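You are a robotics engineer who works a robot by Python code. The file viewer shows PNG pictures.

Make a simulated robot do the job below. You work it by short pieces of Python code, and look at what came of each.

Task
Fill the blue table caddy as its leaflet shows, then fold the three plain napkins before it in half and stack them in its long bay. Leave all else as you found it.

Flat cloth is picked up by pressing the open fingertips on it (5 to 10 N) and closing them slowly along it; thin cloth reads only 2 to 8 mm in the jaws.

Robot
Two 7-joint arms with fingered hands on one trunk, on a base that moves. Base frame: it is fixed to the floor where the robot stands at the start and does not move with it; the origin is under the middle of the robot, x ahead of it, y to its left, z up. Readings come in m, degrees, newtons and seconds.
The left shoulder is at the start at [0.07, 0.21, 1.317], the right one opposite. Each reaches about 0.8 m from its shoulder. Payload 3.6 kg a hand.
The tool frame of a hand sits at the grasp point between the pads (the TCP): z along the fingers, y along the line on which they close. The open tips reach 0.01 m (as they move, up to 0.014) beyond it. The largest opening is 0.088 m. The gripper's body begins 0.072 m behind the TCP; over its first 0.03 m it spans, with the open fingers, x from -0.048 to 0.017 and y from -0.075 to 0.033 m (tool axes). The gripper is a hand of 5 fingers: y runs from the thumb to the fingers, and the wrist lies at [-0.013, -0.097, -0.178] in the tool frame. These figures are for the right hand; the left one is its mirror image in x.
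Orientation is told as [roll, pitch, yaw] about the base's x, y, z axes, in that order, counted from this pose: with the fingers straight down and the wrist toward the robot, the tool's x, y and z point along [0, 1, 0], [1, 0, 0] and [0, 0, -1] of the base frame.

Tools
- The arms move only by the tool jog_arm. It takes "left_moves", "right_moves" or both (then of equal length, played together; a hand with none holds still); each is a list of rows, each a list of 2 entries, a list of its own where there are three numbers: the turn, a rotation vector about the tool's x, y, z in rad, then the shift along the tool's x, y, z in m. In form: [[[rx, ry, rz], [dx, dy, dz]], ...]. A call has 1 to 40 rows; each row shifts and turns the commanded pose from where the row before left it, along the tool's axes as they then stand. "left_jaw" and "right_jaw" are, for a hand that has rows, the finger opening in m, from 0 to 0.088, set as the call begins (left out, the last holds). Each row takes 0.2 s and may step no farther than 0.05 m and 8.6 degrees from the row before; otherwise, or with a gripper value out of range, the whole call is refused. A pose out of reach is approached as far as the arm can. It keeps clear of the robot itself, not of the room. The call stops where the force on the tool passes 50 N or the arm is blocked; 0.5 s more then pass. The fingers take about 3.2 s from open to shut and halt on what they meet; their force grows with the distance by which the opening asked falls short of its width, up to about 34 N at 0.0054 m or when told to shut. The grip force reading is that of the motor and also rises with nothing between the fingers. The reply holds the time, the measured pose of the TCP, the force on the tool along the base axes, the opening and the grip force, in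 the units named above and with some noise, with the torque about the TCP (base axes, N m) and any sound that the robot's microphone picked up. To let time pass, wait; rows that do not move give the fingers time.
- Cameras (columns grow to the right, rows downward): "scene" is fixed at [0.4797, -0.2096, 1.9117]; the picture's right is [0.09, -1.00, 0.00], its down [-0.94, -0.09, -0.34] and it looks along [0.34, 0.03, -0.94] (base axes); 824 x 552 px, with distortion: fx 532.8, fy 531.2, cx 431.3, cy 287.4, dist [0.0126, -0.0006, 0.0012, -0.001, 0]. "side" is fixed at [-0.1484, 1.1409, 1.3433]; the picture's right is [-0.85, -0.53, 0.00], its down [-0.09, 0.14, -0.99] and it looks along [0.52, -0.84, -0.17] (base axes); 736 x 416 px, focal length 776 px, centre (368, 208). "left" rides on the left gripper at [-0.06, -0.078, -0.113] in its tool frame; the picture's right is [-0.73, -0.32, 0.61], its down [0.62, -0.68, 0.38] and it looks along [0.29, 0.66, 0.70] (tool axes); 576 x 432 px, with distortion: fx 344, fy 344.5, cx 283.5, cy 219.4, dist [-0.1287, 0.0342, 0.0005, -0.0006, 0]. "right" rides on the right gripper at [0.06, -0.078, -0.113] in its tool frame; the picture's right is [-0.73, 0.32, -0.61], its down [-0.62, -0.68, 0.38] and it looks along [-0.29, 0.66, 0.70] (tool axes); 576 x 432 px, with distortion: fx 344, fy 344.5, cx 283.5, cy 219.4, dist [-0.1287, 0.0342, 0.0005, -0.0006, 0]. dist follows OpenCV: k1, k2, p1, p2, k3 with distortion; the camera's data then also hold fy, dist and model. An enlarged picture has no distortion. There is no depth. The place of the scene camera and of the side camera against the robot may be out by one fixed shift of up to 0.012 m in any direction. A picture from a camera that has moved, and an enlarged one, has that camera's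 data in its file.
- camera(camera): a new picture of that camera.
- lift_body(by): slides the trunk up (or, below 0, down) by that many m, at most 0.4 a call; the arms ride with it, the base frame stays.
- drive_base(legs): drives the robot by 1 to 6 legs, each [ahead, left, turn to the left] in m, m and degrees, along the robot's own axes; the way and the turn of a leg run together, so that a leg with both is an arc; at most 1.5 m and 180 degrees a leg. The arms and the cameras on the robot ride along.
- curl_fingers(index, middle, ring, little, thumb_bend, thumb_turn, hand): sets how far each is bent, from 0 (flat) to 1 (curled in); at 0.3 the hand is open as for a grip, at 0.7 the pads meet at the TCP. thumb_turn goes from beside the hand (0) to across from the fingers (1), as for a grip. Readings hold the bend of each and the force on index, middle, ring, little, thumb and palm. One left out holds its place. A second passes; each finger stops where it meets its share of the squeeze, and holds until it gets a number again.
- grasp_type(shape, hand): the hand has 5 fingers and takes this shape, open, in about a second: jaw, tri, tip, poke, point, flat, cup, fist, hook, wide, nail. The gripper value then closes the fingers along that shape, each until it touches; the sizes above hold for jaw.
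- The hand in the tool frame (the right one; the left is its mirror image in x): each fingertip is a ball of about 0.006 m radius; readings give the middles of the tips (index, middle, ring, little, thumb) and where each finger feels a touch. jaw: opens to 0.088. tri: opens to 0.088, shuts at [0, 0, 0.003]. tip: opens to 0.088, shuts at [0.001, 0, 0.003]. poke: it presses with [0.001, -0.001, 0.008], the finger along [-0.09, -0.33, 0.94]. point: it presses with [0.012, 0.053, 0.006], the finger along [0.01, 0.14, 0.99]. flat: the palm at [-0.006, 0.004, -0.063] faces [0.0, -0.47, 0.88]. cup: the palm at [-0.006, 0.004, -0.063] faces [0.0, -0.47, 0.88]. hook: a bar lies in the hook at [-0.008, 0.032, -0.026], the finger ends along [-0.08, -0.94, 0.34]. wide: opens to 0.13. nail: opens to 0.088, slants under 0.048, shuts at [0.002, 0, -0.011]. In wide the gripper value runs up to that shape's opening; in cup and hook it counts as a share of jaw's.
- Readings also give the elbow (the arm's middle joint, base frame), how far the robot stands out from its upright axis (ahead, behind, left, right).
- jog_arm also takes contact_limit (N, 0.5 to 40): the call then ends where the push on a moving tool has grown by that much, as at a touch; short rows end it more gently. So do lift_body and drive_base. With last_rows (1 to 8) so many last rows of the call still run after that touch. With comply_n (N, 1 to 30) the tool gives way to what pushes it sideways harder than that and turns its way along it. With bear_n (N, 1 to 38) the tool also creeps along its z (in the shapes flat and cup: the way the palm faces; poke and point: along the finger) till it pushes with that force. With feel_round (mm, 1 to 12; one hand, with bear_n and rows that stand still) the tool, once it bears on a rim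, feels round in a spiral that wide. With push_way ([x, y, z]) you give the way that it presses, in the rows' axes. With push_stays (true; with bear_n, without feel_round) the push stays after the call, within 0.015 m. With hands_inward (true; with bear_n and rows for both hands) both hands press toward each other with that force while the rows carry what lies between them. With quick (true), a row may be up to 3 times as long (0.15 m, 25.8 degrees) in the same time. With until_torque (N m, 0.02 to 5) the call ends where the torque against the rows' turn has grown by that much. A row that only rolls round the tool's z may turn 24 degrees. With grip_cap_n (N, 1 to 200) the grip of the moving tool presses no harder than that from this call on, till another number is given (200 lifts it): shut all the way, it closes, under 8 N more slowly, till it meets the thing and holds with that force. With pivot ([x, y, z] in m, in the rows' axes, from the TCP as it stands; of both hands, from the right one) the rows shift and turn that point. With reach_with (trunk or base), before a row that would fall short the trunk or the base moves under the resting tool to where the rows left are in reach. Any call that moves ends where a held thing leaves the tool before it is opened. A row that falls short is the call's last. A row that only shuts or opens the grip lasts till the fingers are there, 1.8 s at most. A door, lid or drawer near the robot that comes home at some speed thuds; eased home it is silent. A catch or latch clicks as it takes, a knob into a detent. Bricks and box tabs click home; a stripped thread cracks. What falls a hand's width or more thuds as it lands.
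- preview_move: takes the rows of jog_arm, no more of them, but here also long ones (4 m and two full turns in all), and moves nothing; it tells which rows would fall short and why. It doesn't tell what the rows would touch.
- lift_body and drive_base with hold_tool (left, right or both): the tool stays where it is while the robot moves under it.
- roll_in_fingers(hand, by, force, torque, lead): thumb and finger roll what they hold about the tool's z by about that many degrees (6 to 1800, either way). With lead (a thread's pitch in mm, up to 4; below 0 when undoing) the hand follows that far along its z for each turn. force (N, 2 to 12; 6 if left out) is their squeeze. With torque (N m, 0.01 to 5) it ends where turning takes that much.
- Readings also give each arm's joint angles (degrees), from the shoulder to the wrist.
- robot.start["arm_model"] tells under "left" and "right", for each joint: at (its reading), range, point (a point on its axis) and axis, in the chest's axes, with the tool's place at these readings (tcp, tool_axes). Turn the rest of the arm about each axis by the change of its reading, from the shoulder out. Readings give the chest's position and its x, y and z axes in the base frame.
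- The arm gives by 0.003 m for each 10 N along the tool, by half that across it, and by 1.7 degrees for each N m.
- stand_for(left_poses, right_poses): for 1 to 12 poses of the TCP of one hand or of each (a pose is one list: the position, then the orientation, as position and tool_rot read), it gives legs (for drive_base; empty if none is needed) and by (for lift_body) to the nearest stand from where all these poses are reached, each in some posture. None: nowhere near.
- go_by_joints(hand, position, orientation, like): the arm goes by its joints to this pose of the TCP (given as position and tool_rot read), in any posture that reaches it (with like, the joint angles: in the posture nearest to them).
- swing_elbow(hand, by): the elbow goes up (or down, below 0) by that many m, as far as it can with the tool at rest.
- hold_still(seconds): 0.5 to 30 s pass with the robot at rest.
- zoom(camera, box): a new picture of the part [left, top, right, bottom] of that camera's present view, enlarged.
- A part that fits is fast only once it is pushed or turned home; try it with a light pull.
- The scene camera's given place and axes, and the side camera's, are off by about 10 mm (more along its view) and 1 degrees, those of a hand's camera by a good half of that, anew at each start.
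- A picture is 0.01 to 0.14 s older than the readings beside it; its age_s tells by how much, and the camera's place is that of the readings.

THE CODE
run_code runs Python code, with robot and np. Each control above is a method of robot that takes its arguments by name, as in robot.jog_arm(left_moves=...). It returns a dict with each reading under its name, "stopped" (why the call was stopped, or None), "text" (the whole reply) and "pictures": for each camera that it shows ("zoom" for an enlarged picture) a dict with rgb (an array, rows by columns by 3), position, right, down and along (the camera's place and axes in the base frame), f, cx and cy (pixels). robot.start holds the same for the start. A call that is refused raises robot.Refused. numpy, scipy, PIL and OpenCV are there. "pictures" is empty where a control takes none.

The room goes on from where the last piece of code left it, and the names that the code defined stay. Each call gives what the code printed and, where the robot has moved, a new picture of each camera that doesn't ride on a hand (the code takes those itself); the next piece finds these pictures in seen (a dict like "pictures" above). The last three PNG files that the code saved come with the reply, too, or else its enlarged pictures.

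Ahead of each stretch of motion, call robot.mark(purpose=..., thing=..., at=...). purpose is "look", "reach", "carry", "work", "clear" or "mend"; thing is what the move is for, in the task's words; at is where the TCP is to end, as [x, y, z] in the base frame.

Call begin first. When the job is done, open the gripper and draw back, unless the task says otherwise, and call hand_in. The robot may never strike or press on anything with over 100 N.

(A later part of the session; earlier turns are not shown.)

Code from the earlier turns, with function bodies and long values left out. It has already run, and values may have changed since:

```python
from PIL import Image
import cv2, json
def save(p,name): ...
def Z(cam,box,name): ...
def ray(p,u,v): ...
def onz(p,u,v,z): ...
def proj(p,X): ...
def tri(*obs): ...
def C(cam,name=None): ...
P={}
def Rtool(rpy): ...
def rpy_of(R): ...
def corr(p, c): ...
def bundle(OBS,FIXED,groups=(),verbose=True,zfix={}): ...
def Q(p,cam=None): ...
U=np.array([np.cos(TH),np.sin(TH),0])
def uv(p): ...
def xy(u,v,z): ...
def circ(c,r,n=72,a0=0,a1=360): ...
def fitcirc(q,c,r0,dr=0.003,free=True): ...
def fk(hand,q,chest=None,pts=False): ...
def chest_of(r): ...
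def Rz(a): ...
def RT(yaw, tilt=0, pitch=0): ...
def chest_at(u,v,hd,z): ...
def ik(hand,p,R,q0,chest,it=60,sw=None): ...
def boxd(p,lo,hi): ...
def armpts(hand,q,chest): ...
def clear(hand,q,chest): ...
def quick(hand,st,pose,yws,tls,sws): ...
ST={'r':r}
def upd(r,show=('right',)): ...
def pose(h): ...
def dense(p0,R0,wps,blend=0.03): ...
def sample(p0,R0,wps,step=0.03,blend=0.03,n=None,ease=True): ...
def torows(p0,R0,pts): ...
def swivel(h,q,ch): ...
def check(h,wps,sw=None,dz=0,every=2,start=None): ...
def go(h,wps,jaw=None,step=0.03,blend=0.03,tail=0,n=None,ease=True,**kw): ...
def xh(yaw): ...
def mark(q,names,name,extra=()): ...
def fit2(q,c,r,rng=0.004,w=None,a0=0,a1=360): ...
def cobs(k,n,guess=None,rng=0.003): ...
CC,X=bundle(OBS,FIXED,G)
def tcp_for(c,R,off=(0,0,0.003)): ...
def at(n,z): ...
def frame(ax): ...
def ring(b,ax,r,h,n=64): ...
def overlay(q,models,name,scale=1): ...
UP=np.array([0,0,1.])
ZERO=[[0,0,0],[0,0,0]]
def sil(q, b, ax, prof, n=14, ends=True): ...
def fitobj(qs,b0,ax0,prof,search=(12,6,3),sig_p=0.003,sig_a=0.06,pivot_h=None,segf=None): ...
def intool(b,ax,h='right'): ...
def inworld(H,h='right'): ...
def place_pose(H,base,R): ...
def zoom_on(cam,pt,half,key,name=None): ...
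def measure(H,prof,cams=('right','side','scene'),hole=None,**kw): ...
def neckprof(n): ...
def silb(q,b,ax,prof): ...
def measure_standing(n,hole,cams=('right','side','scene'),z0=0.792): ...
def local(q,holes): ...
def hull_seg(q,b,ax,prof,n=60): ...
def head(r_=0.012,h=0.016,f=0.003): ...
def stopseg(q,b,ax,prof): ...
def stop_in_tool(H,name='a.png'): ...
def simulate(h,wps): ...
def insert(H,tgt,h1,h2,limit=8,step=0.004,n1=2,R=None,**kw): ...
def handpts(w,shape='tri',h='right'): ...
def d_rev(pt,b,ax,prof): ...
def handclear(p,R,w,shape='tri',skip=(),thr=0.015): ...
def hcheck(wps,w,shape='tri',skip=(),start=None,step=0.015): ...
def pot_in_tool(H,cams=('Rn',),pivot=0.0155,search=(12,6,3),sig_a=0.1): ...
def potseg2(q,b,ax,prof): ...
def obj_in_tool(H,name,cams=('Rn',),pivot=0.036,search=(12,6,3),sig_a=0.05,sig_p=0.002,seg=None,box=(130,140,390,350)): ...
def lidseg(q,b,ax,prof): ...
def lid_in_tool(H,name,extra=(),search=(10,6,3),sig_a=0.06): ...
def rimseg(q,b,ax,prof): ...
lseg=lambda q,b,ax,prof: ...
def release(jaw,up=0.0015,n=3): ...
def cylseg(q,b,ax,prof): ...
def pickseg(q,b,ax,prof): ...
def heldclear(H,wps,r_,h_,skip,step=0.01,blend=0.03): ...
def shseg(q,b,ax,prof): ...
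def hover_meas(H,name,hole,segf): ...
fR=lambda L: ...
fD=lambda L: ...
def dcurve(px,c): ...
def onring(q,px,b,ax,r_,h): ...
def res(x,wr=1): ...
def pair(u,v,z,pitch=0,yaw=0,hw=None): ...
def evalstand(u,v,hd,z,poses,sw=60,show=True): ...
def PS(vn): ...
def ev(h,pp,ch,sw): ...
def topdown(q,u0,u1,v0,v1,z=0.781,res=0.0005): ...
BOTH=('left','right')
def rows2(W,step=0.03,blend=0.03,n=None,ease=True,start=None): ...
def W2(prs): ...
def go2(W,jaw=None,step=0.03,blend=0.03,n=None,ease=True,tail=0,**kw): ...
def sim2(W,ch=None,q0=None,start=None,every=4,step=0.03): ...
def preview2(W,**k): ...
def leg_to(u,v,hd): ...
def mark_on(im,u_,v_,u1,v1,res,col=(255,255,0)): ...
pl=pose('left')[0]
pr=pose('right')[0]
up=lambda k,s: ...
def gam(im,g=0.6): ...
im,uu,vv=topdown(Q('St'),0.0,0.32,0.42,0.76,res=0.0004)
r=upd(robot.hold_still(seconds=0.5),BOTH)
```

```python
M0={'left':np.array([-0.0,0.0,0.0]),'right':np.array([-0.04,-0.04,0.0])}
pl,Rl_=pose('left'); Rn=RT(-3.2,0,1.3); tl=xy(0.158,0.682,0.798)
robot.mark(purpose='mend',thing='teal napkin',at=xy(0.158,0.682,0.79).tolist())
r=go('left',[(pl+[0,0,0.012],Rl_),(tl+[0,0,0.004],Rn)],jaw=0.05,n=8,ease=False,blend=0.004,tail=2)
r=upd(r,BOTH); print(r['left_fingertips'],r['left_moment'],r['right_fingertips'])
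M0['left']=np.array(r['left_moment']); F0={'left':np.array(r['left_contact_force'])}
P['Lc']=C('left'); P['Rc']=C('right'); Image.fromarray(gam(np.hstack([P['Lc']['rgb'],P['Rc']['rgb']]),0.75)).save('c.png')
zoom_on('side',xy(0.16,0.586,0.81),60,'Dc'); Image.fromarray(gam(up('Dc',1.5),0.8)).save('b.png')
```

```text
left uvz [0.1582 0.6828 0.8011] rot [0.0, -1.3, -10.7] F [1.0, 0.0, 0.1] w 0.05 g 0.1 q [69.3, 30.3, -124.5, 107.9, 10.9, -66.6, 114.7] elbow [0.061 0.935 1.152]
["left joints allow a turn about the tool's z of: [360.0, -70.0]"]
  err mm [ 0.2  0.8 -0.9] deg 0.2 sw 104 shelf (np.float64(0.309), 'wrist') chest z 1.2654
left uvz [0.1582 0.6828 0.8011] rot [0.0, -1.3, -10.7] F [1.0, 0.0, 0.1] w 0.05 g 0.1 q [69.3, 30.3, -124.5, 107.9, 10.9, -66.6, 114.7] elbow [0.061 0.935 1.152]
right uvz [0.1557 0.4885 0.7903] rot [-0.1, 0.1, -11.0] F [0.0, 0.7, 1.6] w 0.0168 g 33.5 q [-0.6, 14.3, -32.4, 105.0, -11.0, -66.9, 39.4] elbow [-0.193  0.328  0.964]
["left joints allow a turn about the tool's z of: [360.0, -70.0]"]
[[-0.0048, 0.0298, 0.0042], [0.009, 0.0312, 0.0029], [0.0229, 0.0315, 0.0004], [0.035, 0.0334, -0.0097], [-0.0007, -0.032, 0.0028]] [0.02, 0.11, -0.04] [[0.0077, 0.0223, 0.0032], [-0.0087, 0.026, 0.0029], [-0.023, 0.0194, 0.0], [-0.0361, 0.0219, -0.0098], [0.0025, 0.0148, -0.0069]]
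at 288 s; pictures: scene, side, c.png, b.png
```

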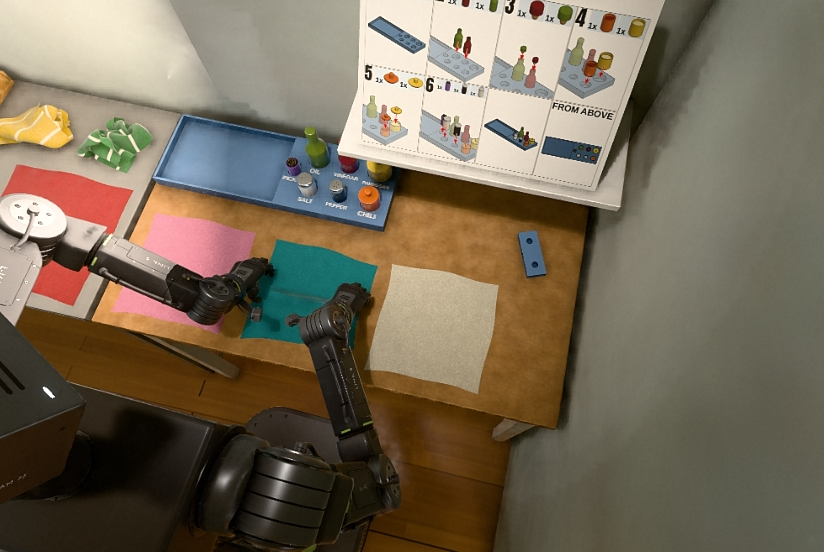

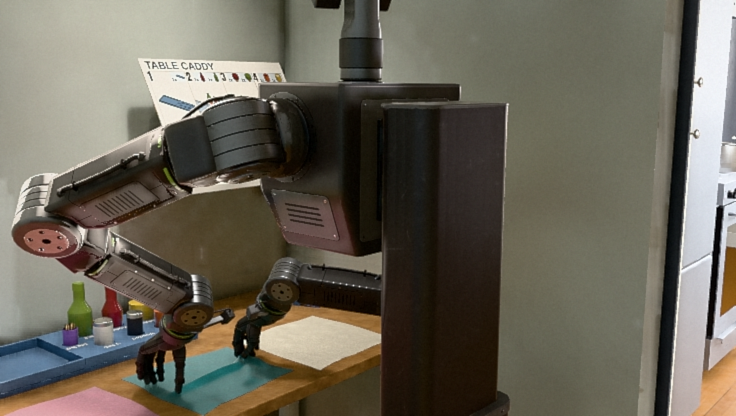

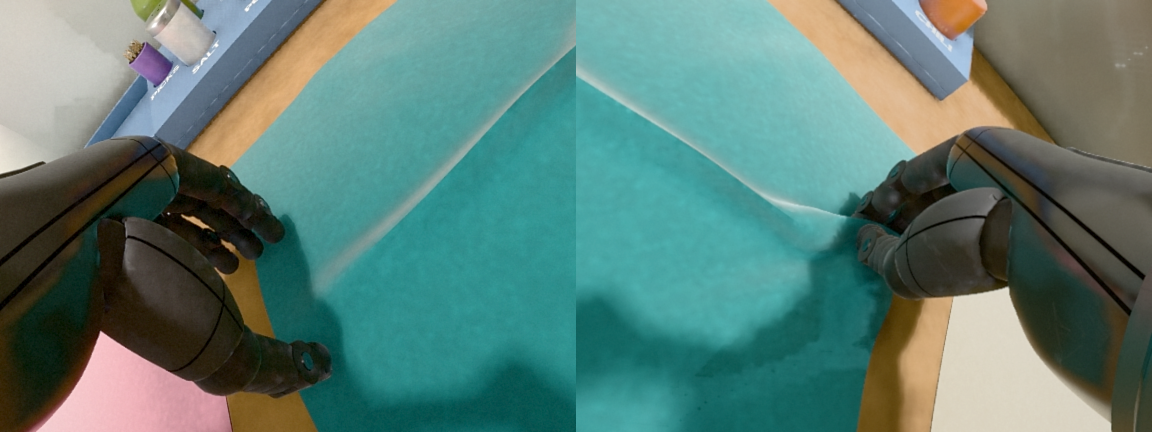

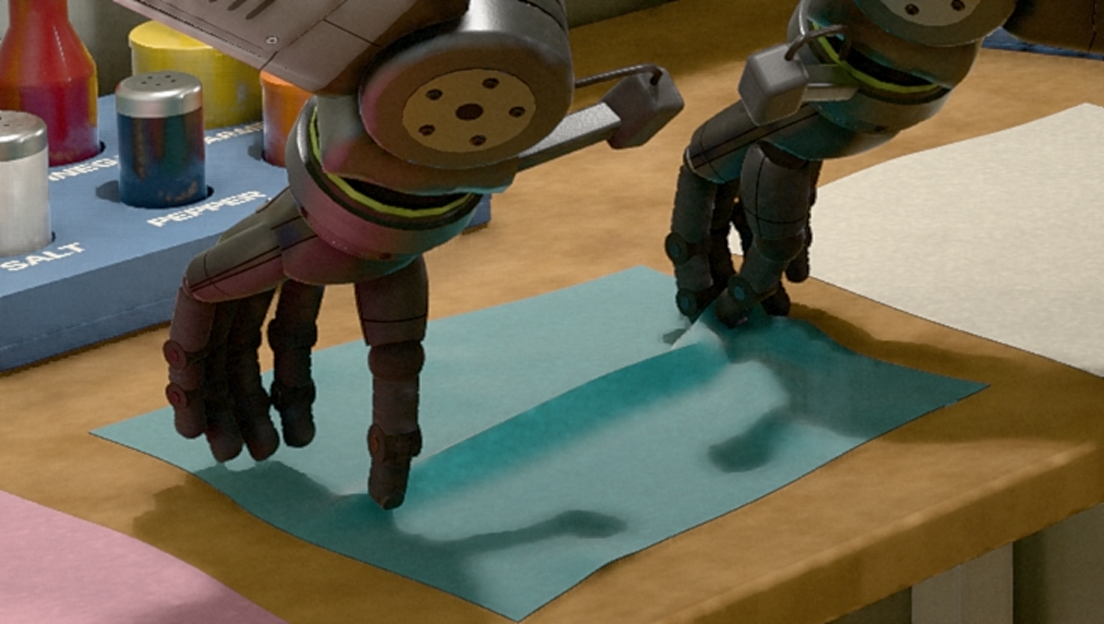

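```python
def cop(h,r=None):
    r=r or ST['r']; R=Rtool(r[h+'_tool_rot']); F=R.T@(np.array(r[h+'_contact_force'])-F0[h]); M=R.T@(np.array(r[h+'_moment'])-M0[h])
    # contact 9 mm beyond the TCP: Mx = y*Fz - z*Fy ; My = z*Fx - x*Fz
    y=(M[0]+0.009*F[1])/F[2]; x=(0.009*F[0]-M[1])/F[2]
    print(h,'F tool',F.round(1),'M tool',M.round(3),'cop x,y mm',round(x*1000),round(y*1000)); return y
robot.mark(purpose='mend',thing='teal napkin',at=xy(0.158,0.682,0.79).tolist())
r=upd(robot.jog_arm(left_moves=[ZERO]*8,bear_n=7),BOTH); print(r['left_fingertips'],r['left_moment']); cop('left')
```

```text
left uvz [0.158  0.682  0.7903] rot [0.0, -0.9, -10.7] F [0.1, 1.2, 8.3] w 0.0498 g 0.1 q [67.8, 29.6, -124.2, 105.6, 10.4, -65.3, 114.6] elbow [0.058 0.932 1.145]
right uvz [0.1556 0.4884 0.7903] rot [-0.1, 0.0, -11.0] F [0.0, 0.5, 1.7] w 0.0168 g 34.0 q [-0.6, 14.3, -32.4, 104.9, -10.9, -66.8, 39.4] elbow [-0.193  0.328  0.964]
["left joints allow a turn about the tool's z of: [350.0, -80.0]"]
[[-0.0048, 0.0298, 0.0042], [0.009, 0.0312, 0.0029], [0.0229, 0.0315, 0.0004], [0.035, 0.0334, -0.0097], [0.0011, -0.0315, 0.0021]] [-0.01, 0.3, -0.05]
left F tool [ 1.  -1.  -8.2] M tool [ 0.181 -0.065  0.009] cop x,y mm -9 -21
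at 290 s; pictures: scene, side
```

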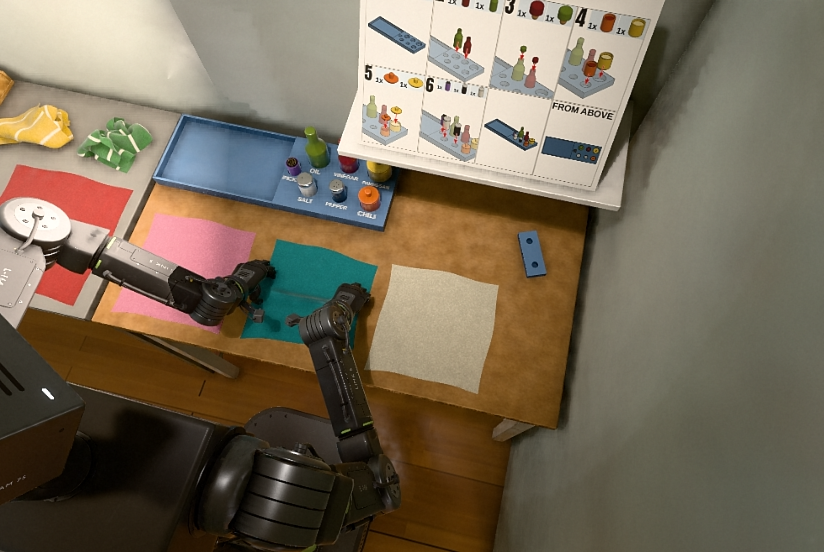

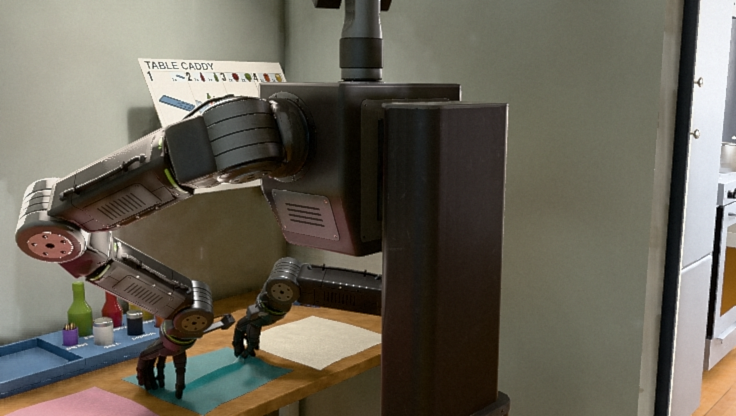

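```python
robot.mark(purpose='mend',thing='teal napkin',at=pose('left')[0].tolist())
r=upd(robot.jog_arm(left_moves=[[[np.radians(0.3),0,0],[0,0,0]]]+[ZERO]*4,left_jaw=0.03,bear_n=7),BOTH); print(r['left_fingertips'],r['left_bend']); cop('left')
P['Lc']=C('left'); zoom_on('side',pose('left')[0],22,'Dz'); Image.fromarray(gam(up('Dz',1.4))).save('b.png'); Image.fromarray(gam(up('Lc',1.6),0.75)).save('c.png')
```

```text
left uvz [0.1595 0.6822 0.7891] rot [0.0, -1.1, -10.7] F [3.1, 0.4, 5.8] w 0.0125 g 3.7 q [67.6, 29.6, -124.1, 105.3, 10.1, -65.2, 114.7] elbow [0.058 0.931 1.144]
right uvz [0.1556 0.4886 0.7903] rot [-0.1, 0.0, -11.0] F [0.1, 0.9, 1.6] w 0.0165 g 34.2 q [-0.6, 14.3, -32.4, 104.9, -10.9, -66.9, 39.4] elbow [-0.193  0.328  0.964]
["left joints allow a turn about the tool's z of: [350.0, -80.0]"]
[[-0.0048, 0.0076, 0.0023], [0.0091, 0.0105, 0.0018], [0.0232, 0.0075, 0.0008], [0.0359, 0.0085, -0.0106], [-0.0008, -0.0037, -0.0006]] [0.7, 0.68, 0.69, 0.7, 0.65, 1.0]
left F tool [ 0.8  2.1 -5.7] M tool [-0.192 -0.044 -0.041] cop x,y mm -9 31
at 291 s; pictures: scene, side, b.png, c.png
```

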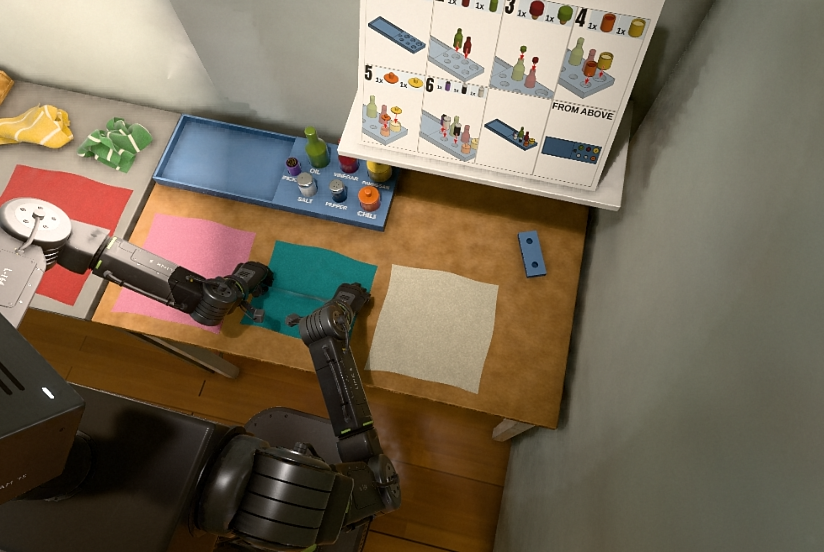

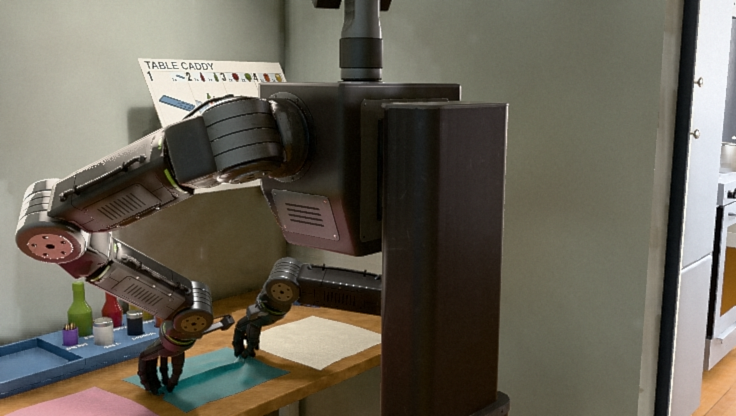

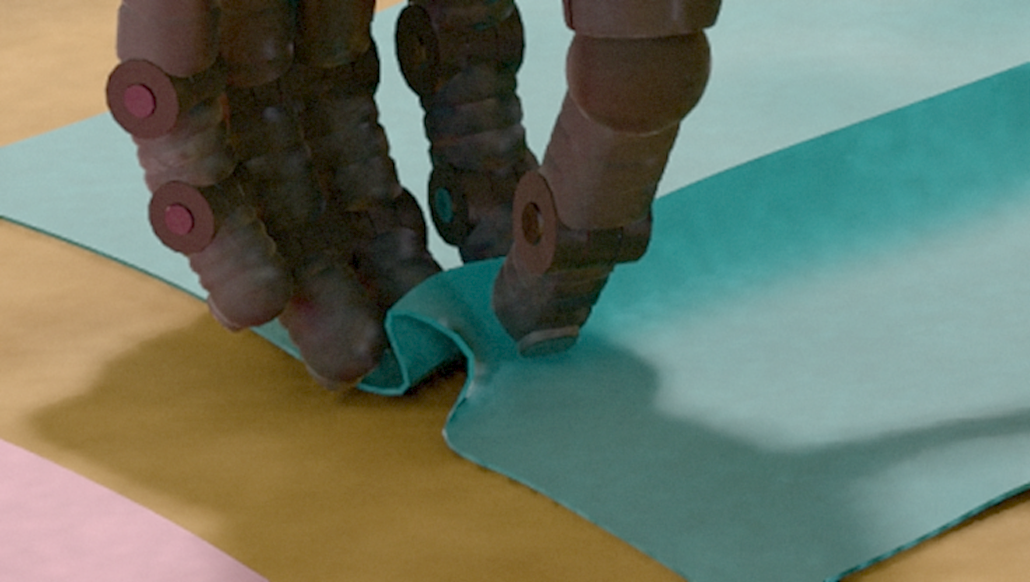

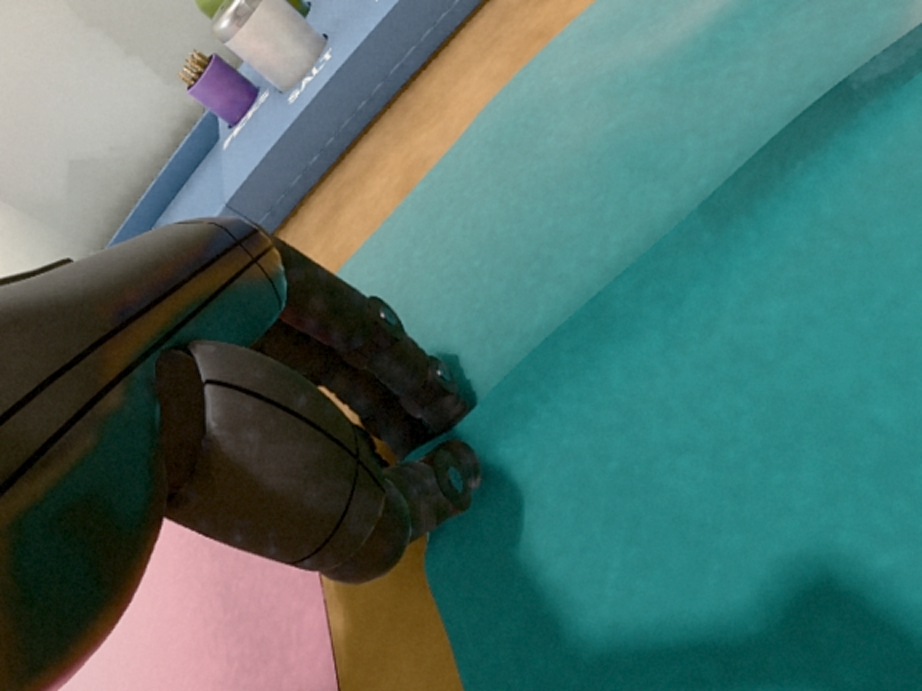

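```python
r=upd(robot.jog_arm(left_moves=[ZERO]*3,left_jaw=0.0,grip_cap_n=12),BOTH); print(r['left_fingertips'],r['left_bend'],r['left_finger forces']); cop('left')
zoom_on('side',pose('left')[0],22,'Dz'); Image.fromarray(gam(up('Dz',1.4))).save('b.png')
P['St']=Z('scene',[200,225,420,372],'c.png'); im,uu,vv=topdown(Q('St'),0.0,0.32,0.42,0.76,res=0.0004)
for k in ('T_FR','T_FL','T_NR','T_NL'): mark_on(im,*uv(X[k])[:2],0.32,0.76,0.0004)
Image.fromarray(im).save('c.png')
```

```text
left uvz [0.1596 0.6817 0.7898] rot [0.0, -1.1, -10.7] F [3.0, 0.2, 7.1] w 0.0047 g 12.2 q [67.7, 29.6, -124.1, 105.4, 10.1, -65.3, 114.6] elbow [0.058 0.931 1.145]
right uvz [0.1556 0.4884 0.7904] rot [-0.1, 0.0, -11.0] F [0.3, 1.0, 1.5] w 0.0165 g 33.6 q [-0.6, 14.3, -32.4, 104.9, -10.9, -66.9, 39.4] elbow [-0.193  0.328  0.964]
["left joints allow a turn about the tool's z of: [350.0, -80.0]"]
[[-0.0038, 0.0059, 0.0034], [0.0084, 0.0057, 0.0022], [0.0234, 0.0026, -0.0004], [0.0367, 0.0033, -0.0097], [-0.001, -0.0058, 0.001]] [0.7, 0.7, 0.71, 0.71, 0.67, 1.0] [0.1, 0.0, 0.0, 0.0, 0.0, 0.0]
left F tool [ 0.6  2.1 -7. ] M tool [-0.147 -0.022 -0.04 ] cop x,y mm -4 18
at 293 s; pictures: scene, side, b.png, c.png
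```

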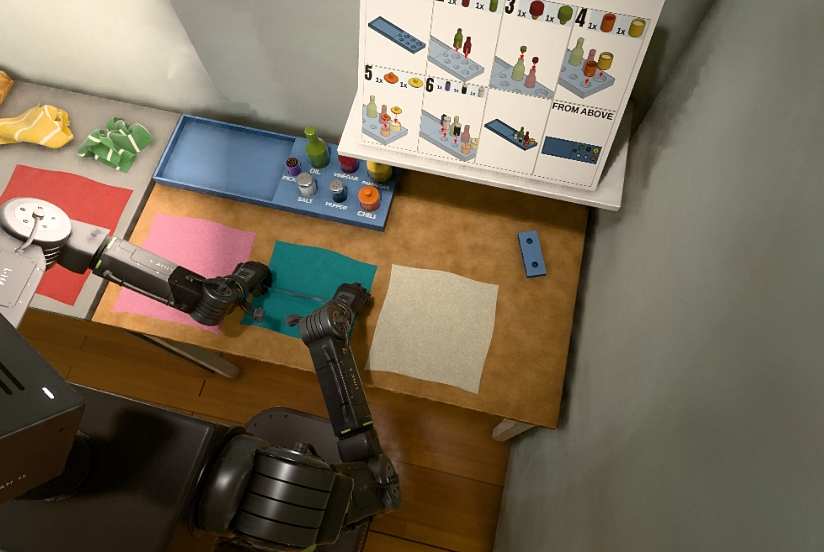

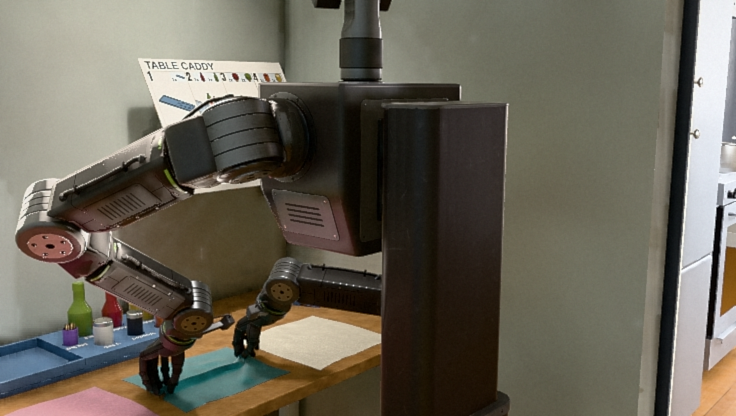

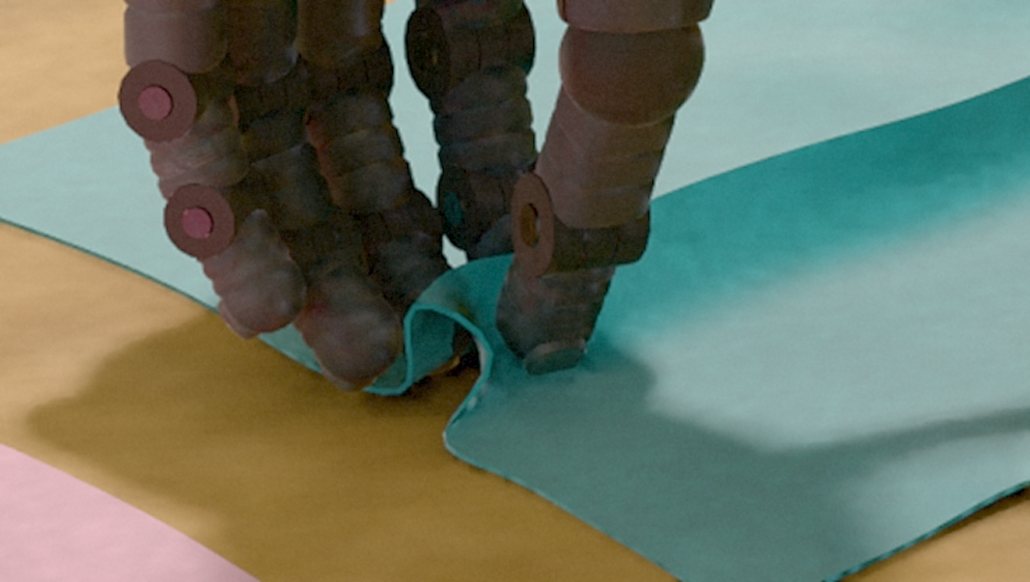

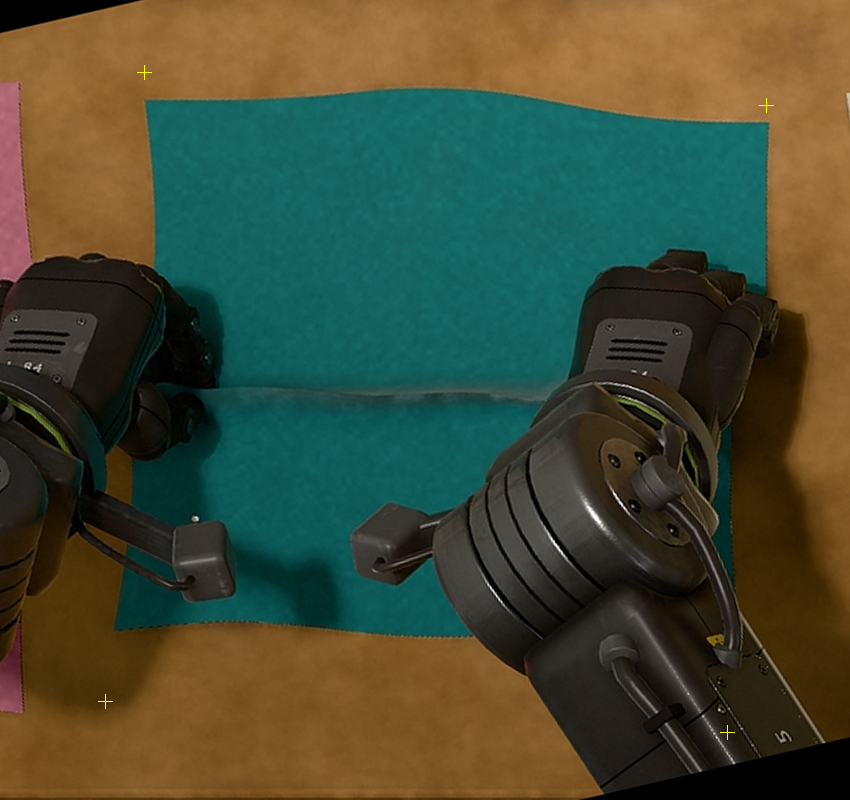

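```python
pl,Rl_=pose('left'); Rn=RT(-3.2,0,1.0); tl=xy(0.173,0.682,0.796)
robot.mark(purpose='mend',thing='teal napkin',at=xy(0.173,0.682,0.79).tolist())
rows=torows(pl,Rl_,[(pl+[0,0,0.005],Rl_),(pl+[0,0,0.008]+0.004*U,Rn),(tl+[0,0,0.002]-0.005*U,Rn),(tl,Rn)])+[ZERO]*2
r=upd(robot.jog_arm(left_moves=rows,left_jaw=0.038),BOTH); print(r['left_fingertips'],r['left_moment'],r['right_fingertips'])
M0['left']=np.array(r['left_moment']); F0['left']=np.array(r['left_contact_force'])
def tview(box,u0,u1,v0,v1,name='c.png',z=0.781,marks=()):
    P['St']=robot.zoom(camera='scene',box=box)['pictures']['zoom']; im,uu,vv=topdown(Q('St'),u0,u1,v0,v1,z=z,res=0.0004)
    for u_ in np.arange(np.ceil(u0/0.02)*0.02,u1,0.02):
        y=int((u1-u_)/0.0004); cv2.line(im,(0,y),(12,y),(255,255,255),1); cv2.putText(im,'%.2f'%u_,(14,y+4),0,0.35,(255,255,255))
    for m in marks: mark_on(im,m[0],m[1],u1,v1,0.0004)
    Image.fromarray(im).save(name)
tview([200,225,420,372],0.0,0.32,0.42,0.76)
zoom_on('side',pose('left')[0],26,'Dz'); Image.fromarray(gam(up('Dz',1.4))).save('b.png')
```

```text
left uvz [0.1717 0.6822 0.7935] rot [-0.1, -0.8, -11.2] F [-0.3, 0.3, -0.6] w 0.0382 g 0.1 q [68.6, 29.8, -123.3, 104.1, 11.8, -63.2, 112.7] elbow [0.06  0.933 1.149]
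right uvz [0.1556 0.4886 0.7904] rot [-0.1, 0.1, -11.0] F [0.2, 0.7, 1.3] w 0.0165 g 33.9 q [-0.6, 14.3, -32.4, 105.0, -11.0, -66.9, 39.4] elbow [-0.193  0.328  0.964]
["left joints allow a turn about the tool's z of: [360.0, -80.0]"]
[[-0.005, 0.025, 0.0025], [0.0096, 0.0254, 0.0033], [0.0227, 0.0239, -0.0001], [0.0364, 0.0274, -0.0099], [-0.0005, -0.0259, 0.0023]] [-0.02, -0.08, -0.01] [[0.0077, 0.0223, 0.0032], [-0.0087, 0.026, 0.0029], [-0.023, 0.0194, 0.0], [-0.0361, 0.0219, -0.0098], [0.0025, 0.0148, -0.0069]]
at 294 s; pictures: scene, side, c.png, b.png
```

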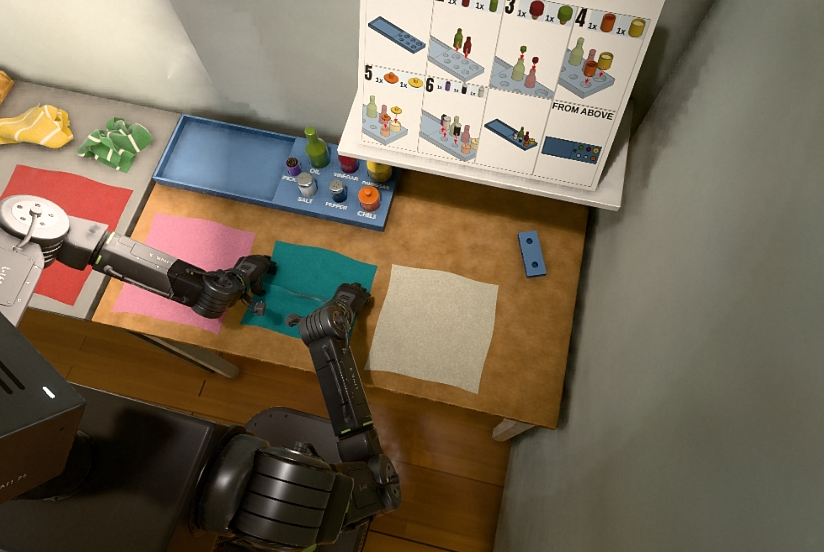

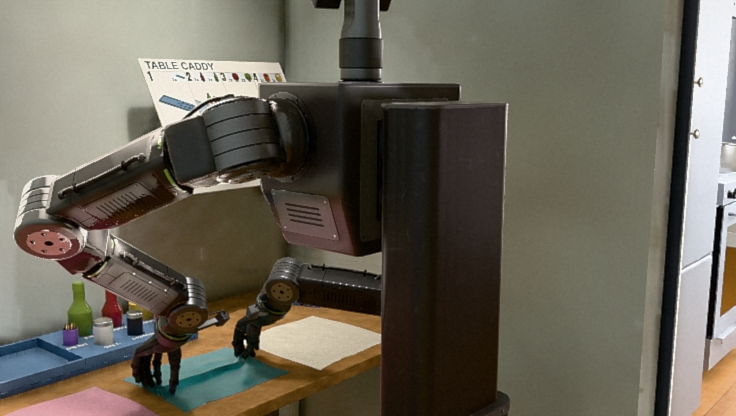

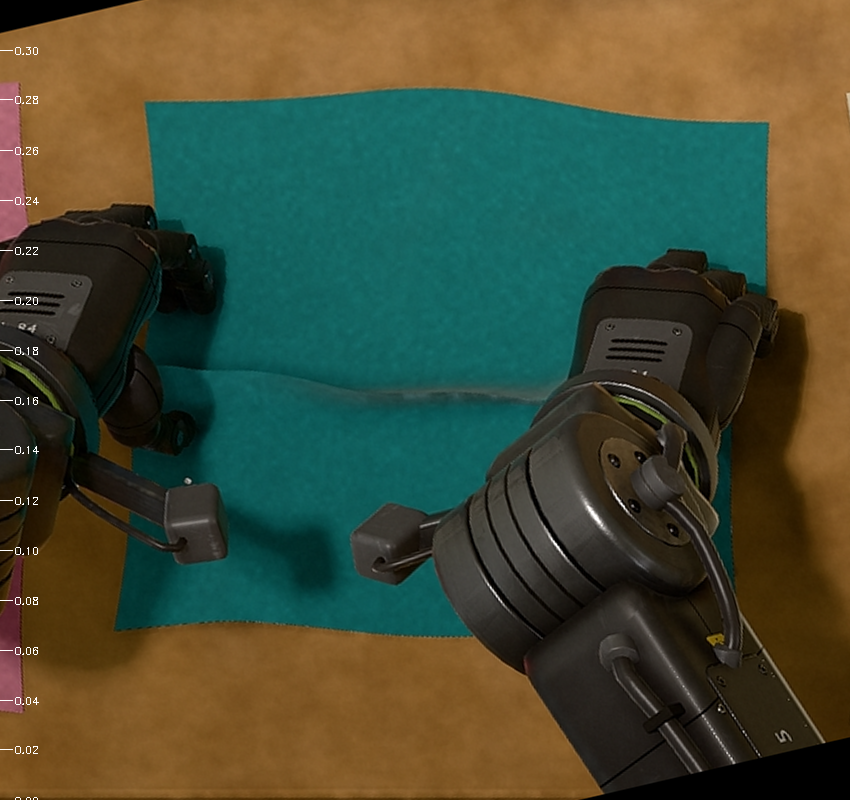

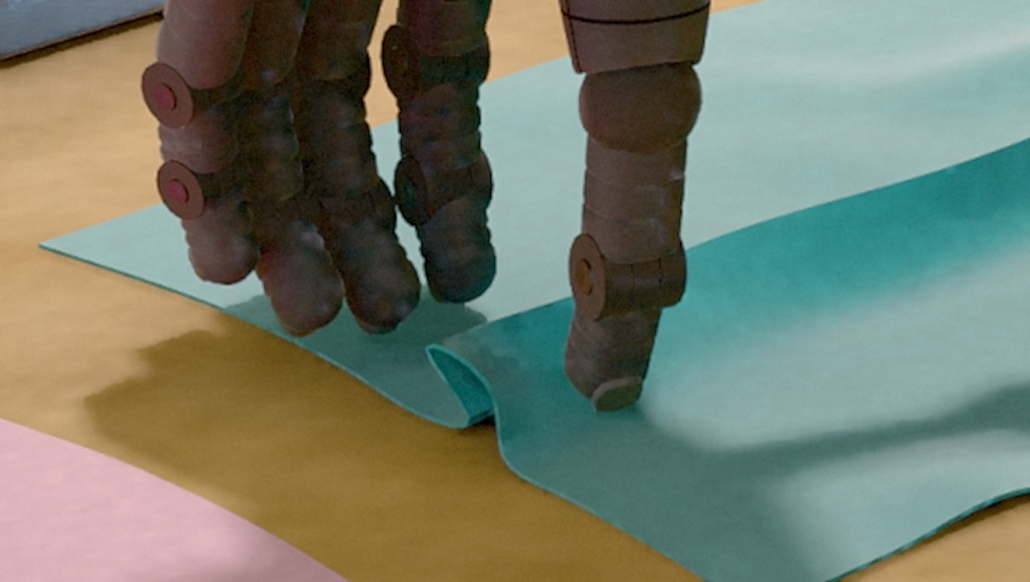

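```python
robot.mark(purpose='mend',thing='teal napkin',at=xy(0.194,0.681,0.79).tolist())
r=upd(robot.jog_arm(left_moves=[[[-np.radians(0.5),0,0],[0,0,0]]]+[ZERO]*4,bear_n=6),('left',)); print(r['left_fingertips']); y=cop('left')
```

```text
left uvz [0.1717 0.682  0.7908] rot [0.0, -1.0, -11.2] F [-0.5, 0.7, 8.0] w 0.038 g 0.0 q [68.1, 29.6, -123.2, 103.4, 11.4, -63.0, 112.6] elbow [0.059 0.931 1.147]
["left joints allow a turn about the tool's z of: [360.0, -80.0]"]
[[-0.005, 0.025, 0.0025], [0.0096, 0.0254, 0.0033], [0.0227, 0.0239, -0.0001], [0.0364, 0.0274, -0.0099], [0.0012, -0.0257, 0.0038]]
left F tool [ 0.4 -0.1 -8.6] M tool [ 0.296 -0.049  0.029] cop x,y mm -6 -34
at 295 s; pictures: scene, side
```

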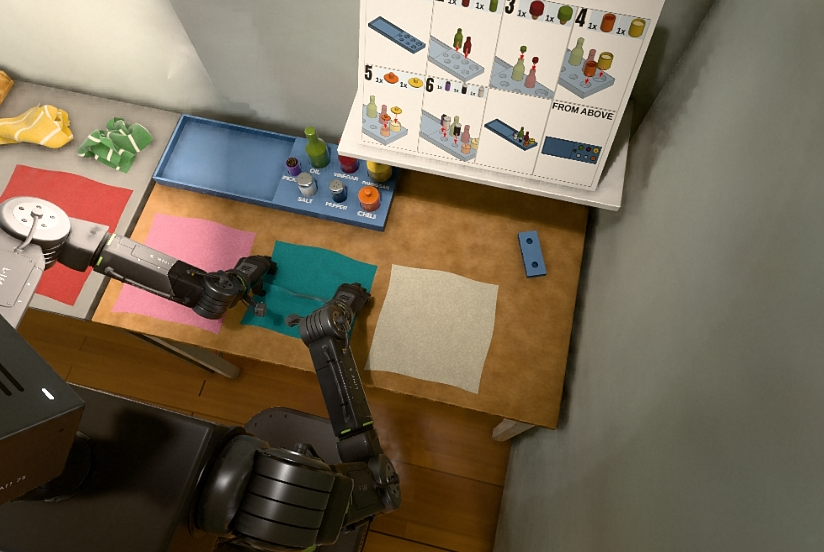

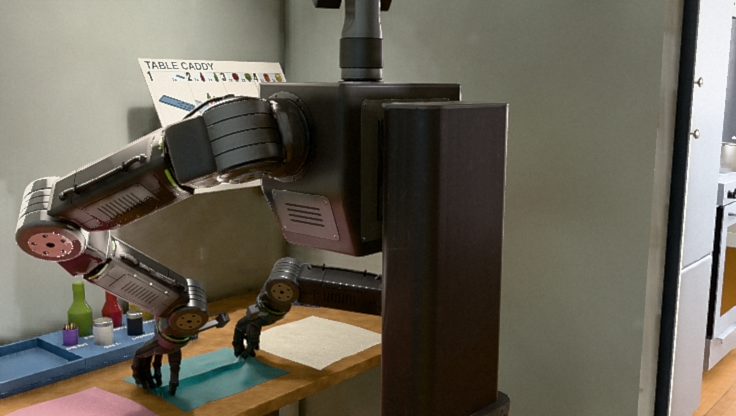

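```python
p,R=pose('left'); d=R.T@(0.022/7*np.cross(xh(-3.2),UP))
print(d)
rows=[[[np.radians(0.25),0,0],d.tolist()]]*2+[[[0,0,0],d.tolist()]]*5+[ZERO]*3
r=upd(robot.jog_arm(left_moves=rows,left_jaw=0.0,bear_n=6,grip_cap_n=12),BOTH); print(r['left_fingertips'],r['left_bend'])
zoom_on('side',pose('left')[0],26,'Dz'); Image.fromarray(gam(up('Dz',1.4))).save('b.png')
tview([200,225,420,372],0.0,0.32,0.42,0.76)
```

```text
[0.     0.0031 0.0001]
left uvz [0.1933 0.6809 0.7905] rot [-0.1, -0.8, -11.2] F [-1.0, -1.9, 4.6] w 0.0 g 12.1 q [68.6, 28.8, -121.9, 99.5, 13.8, -59.7, 110.3] elbow [0.062 0.928 1.149]
right uvz [0.1554 0.4884 0.7905] rot [-0.1, 0.0, -11.0] F [1.3, 0.8, 1.0] w 0.0165 g 33.9 q [-0.6, 14.3, -32.4, 104.9, -10.9, -66.9, 39.4] elbow [-0.193  0.328  0.964]
["left joints allow a turn about the tool's z of: [360.0, -100.0]"]
[[-0.0065, -0.0054, 0.0004], [0.0093, -0.0023, 0.0022], [0.0234, -0.0022, 0.0001], [0.0363, 0.0001, -0.0106], [-0.0006, -0.0101, 0.0019]] [0.72, 0.72, 0.72, 0.72, 0.65, 1.0]
at 298 s; pictures: scene, side, b.png, c.png
```

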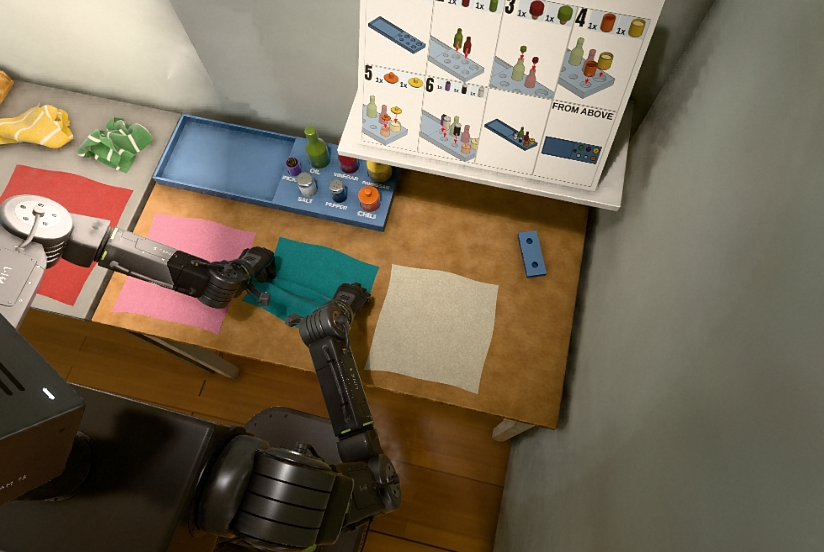

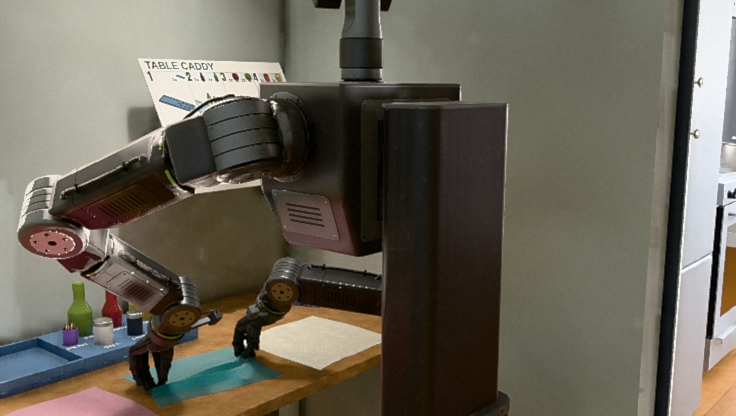

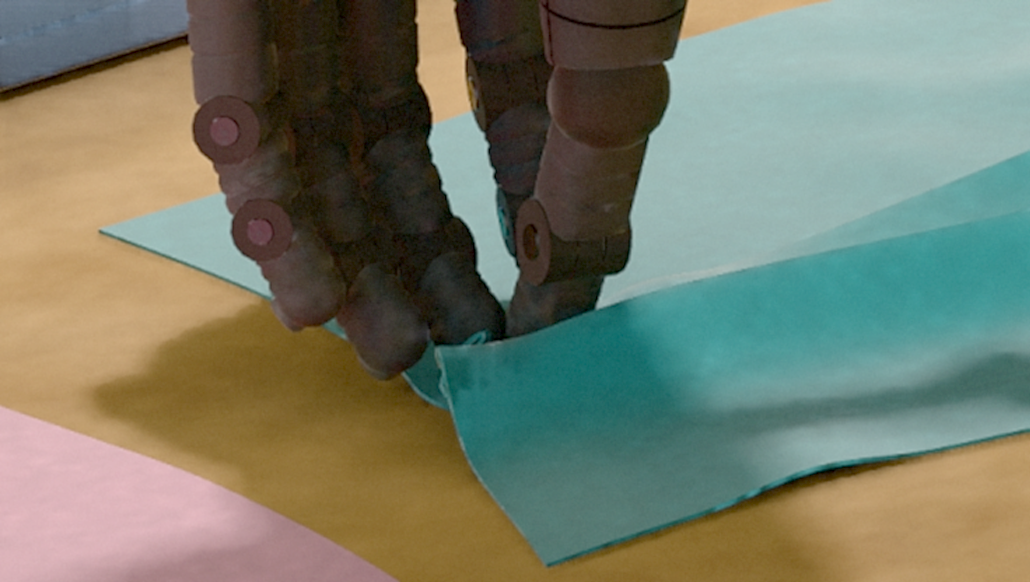

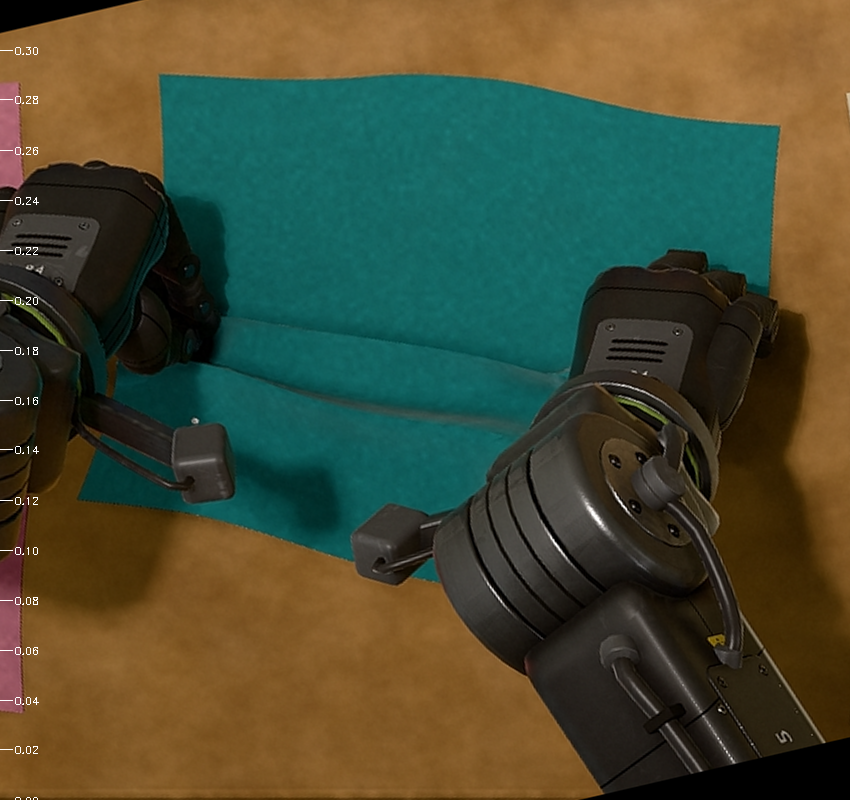

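```python
P['Lc']=C('left'); P['Rc']=C('right'); Image.fromarray(gam(cv2.resize(np.hstack([P['Lc']['rgb'],P['Rc']['rgb']]),None,fx=1.3,fy=1.3,interpolation=cv2.INTER_CUBIC),0.7)).save('a.png')
zoom_on('side',xy(0.17,0.586,0.79),48,'Dc'); Image.fromarray(gam(up('Dc',1.8),0.75)).save('b.png')
zoom_on('left',pose('left')[0]-[0,0,0.005],60,'Lz'); Image.fromarray(gam(up('Lz',1.7),0.6)).save('c.png')
```

```text
at 298 s; pictures: a.png, b.png, c.png
```

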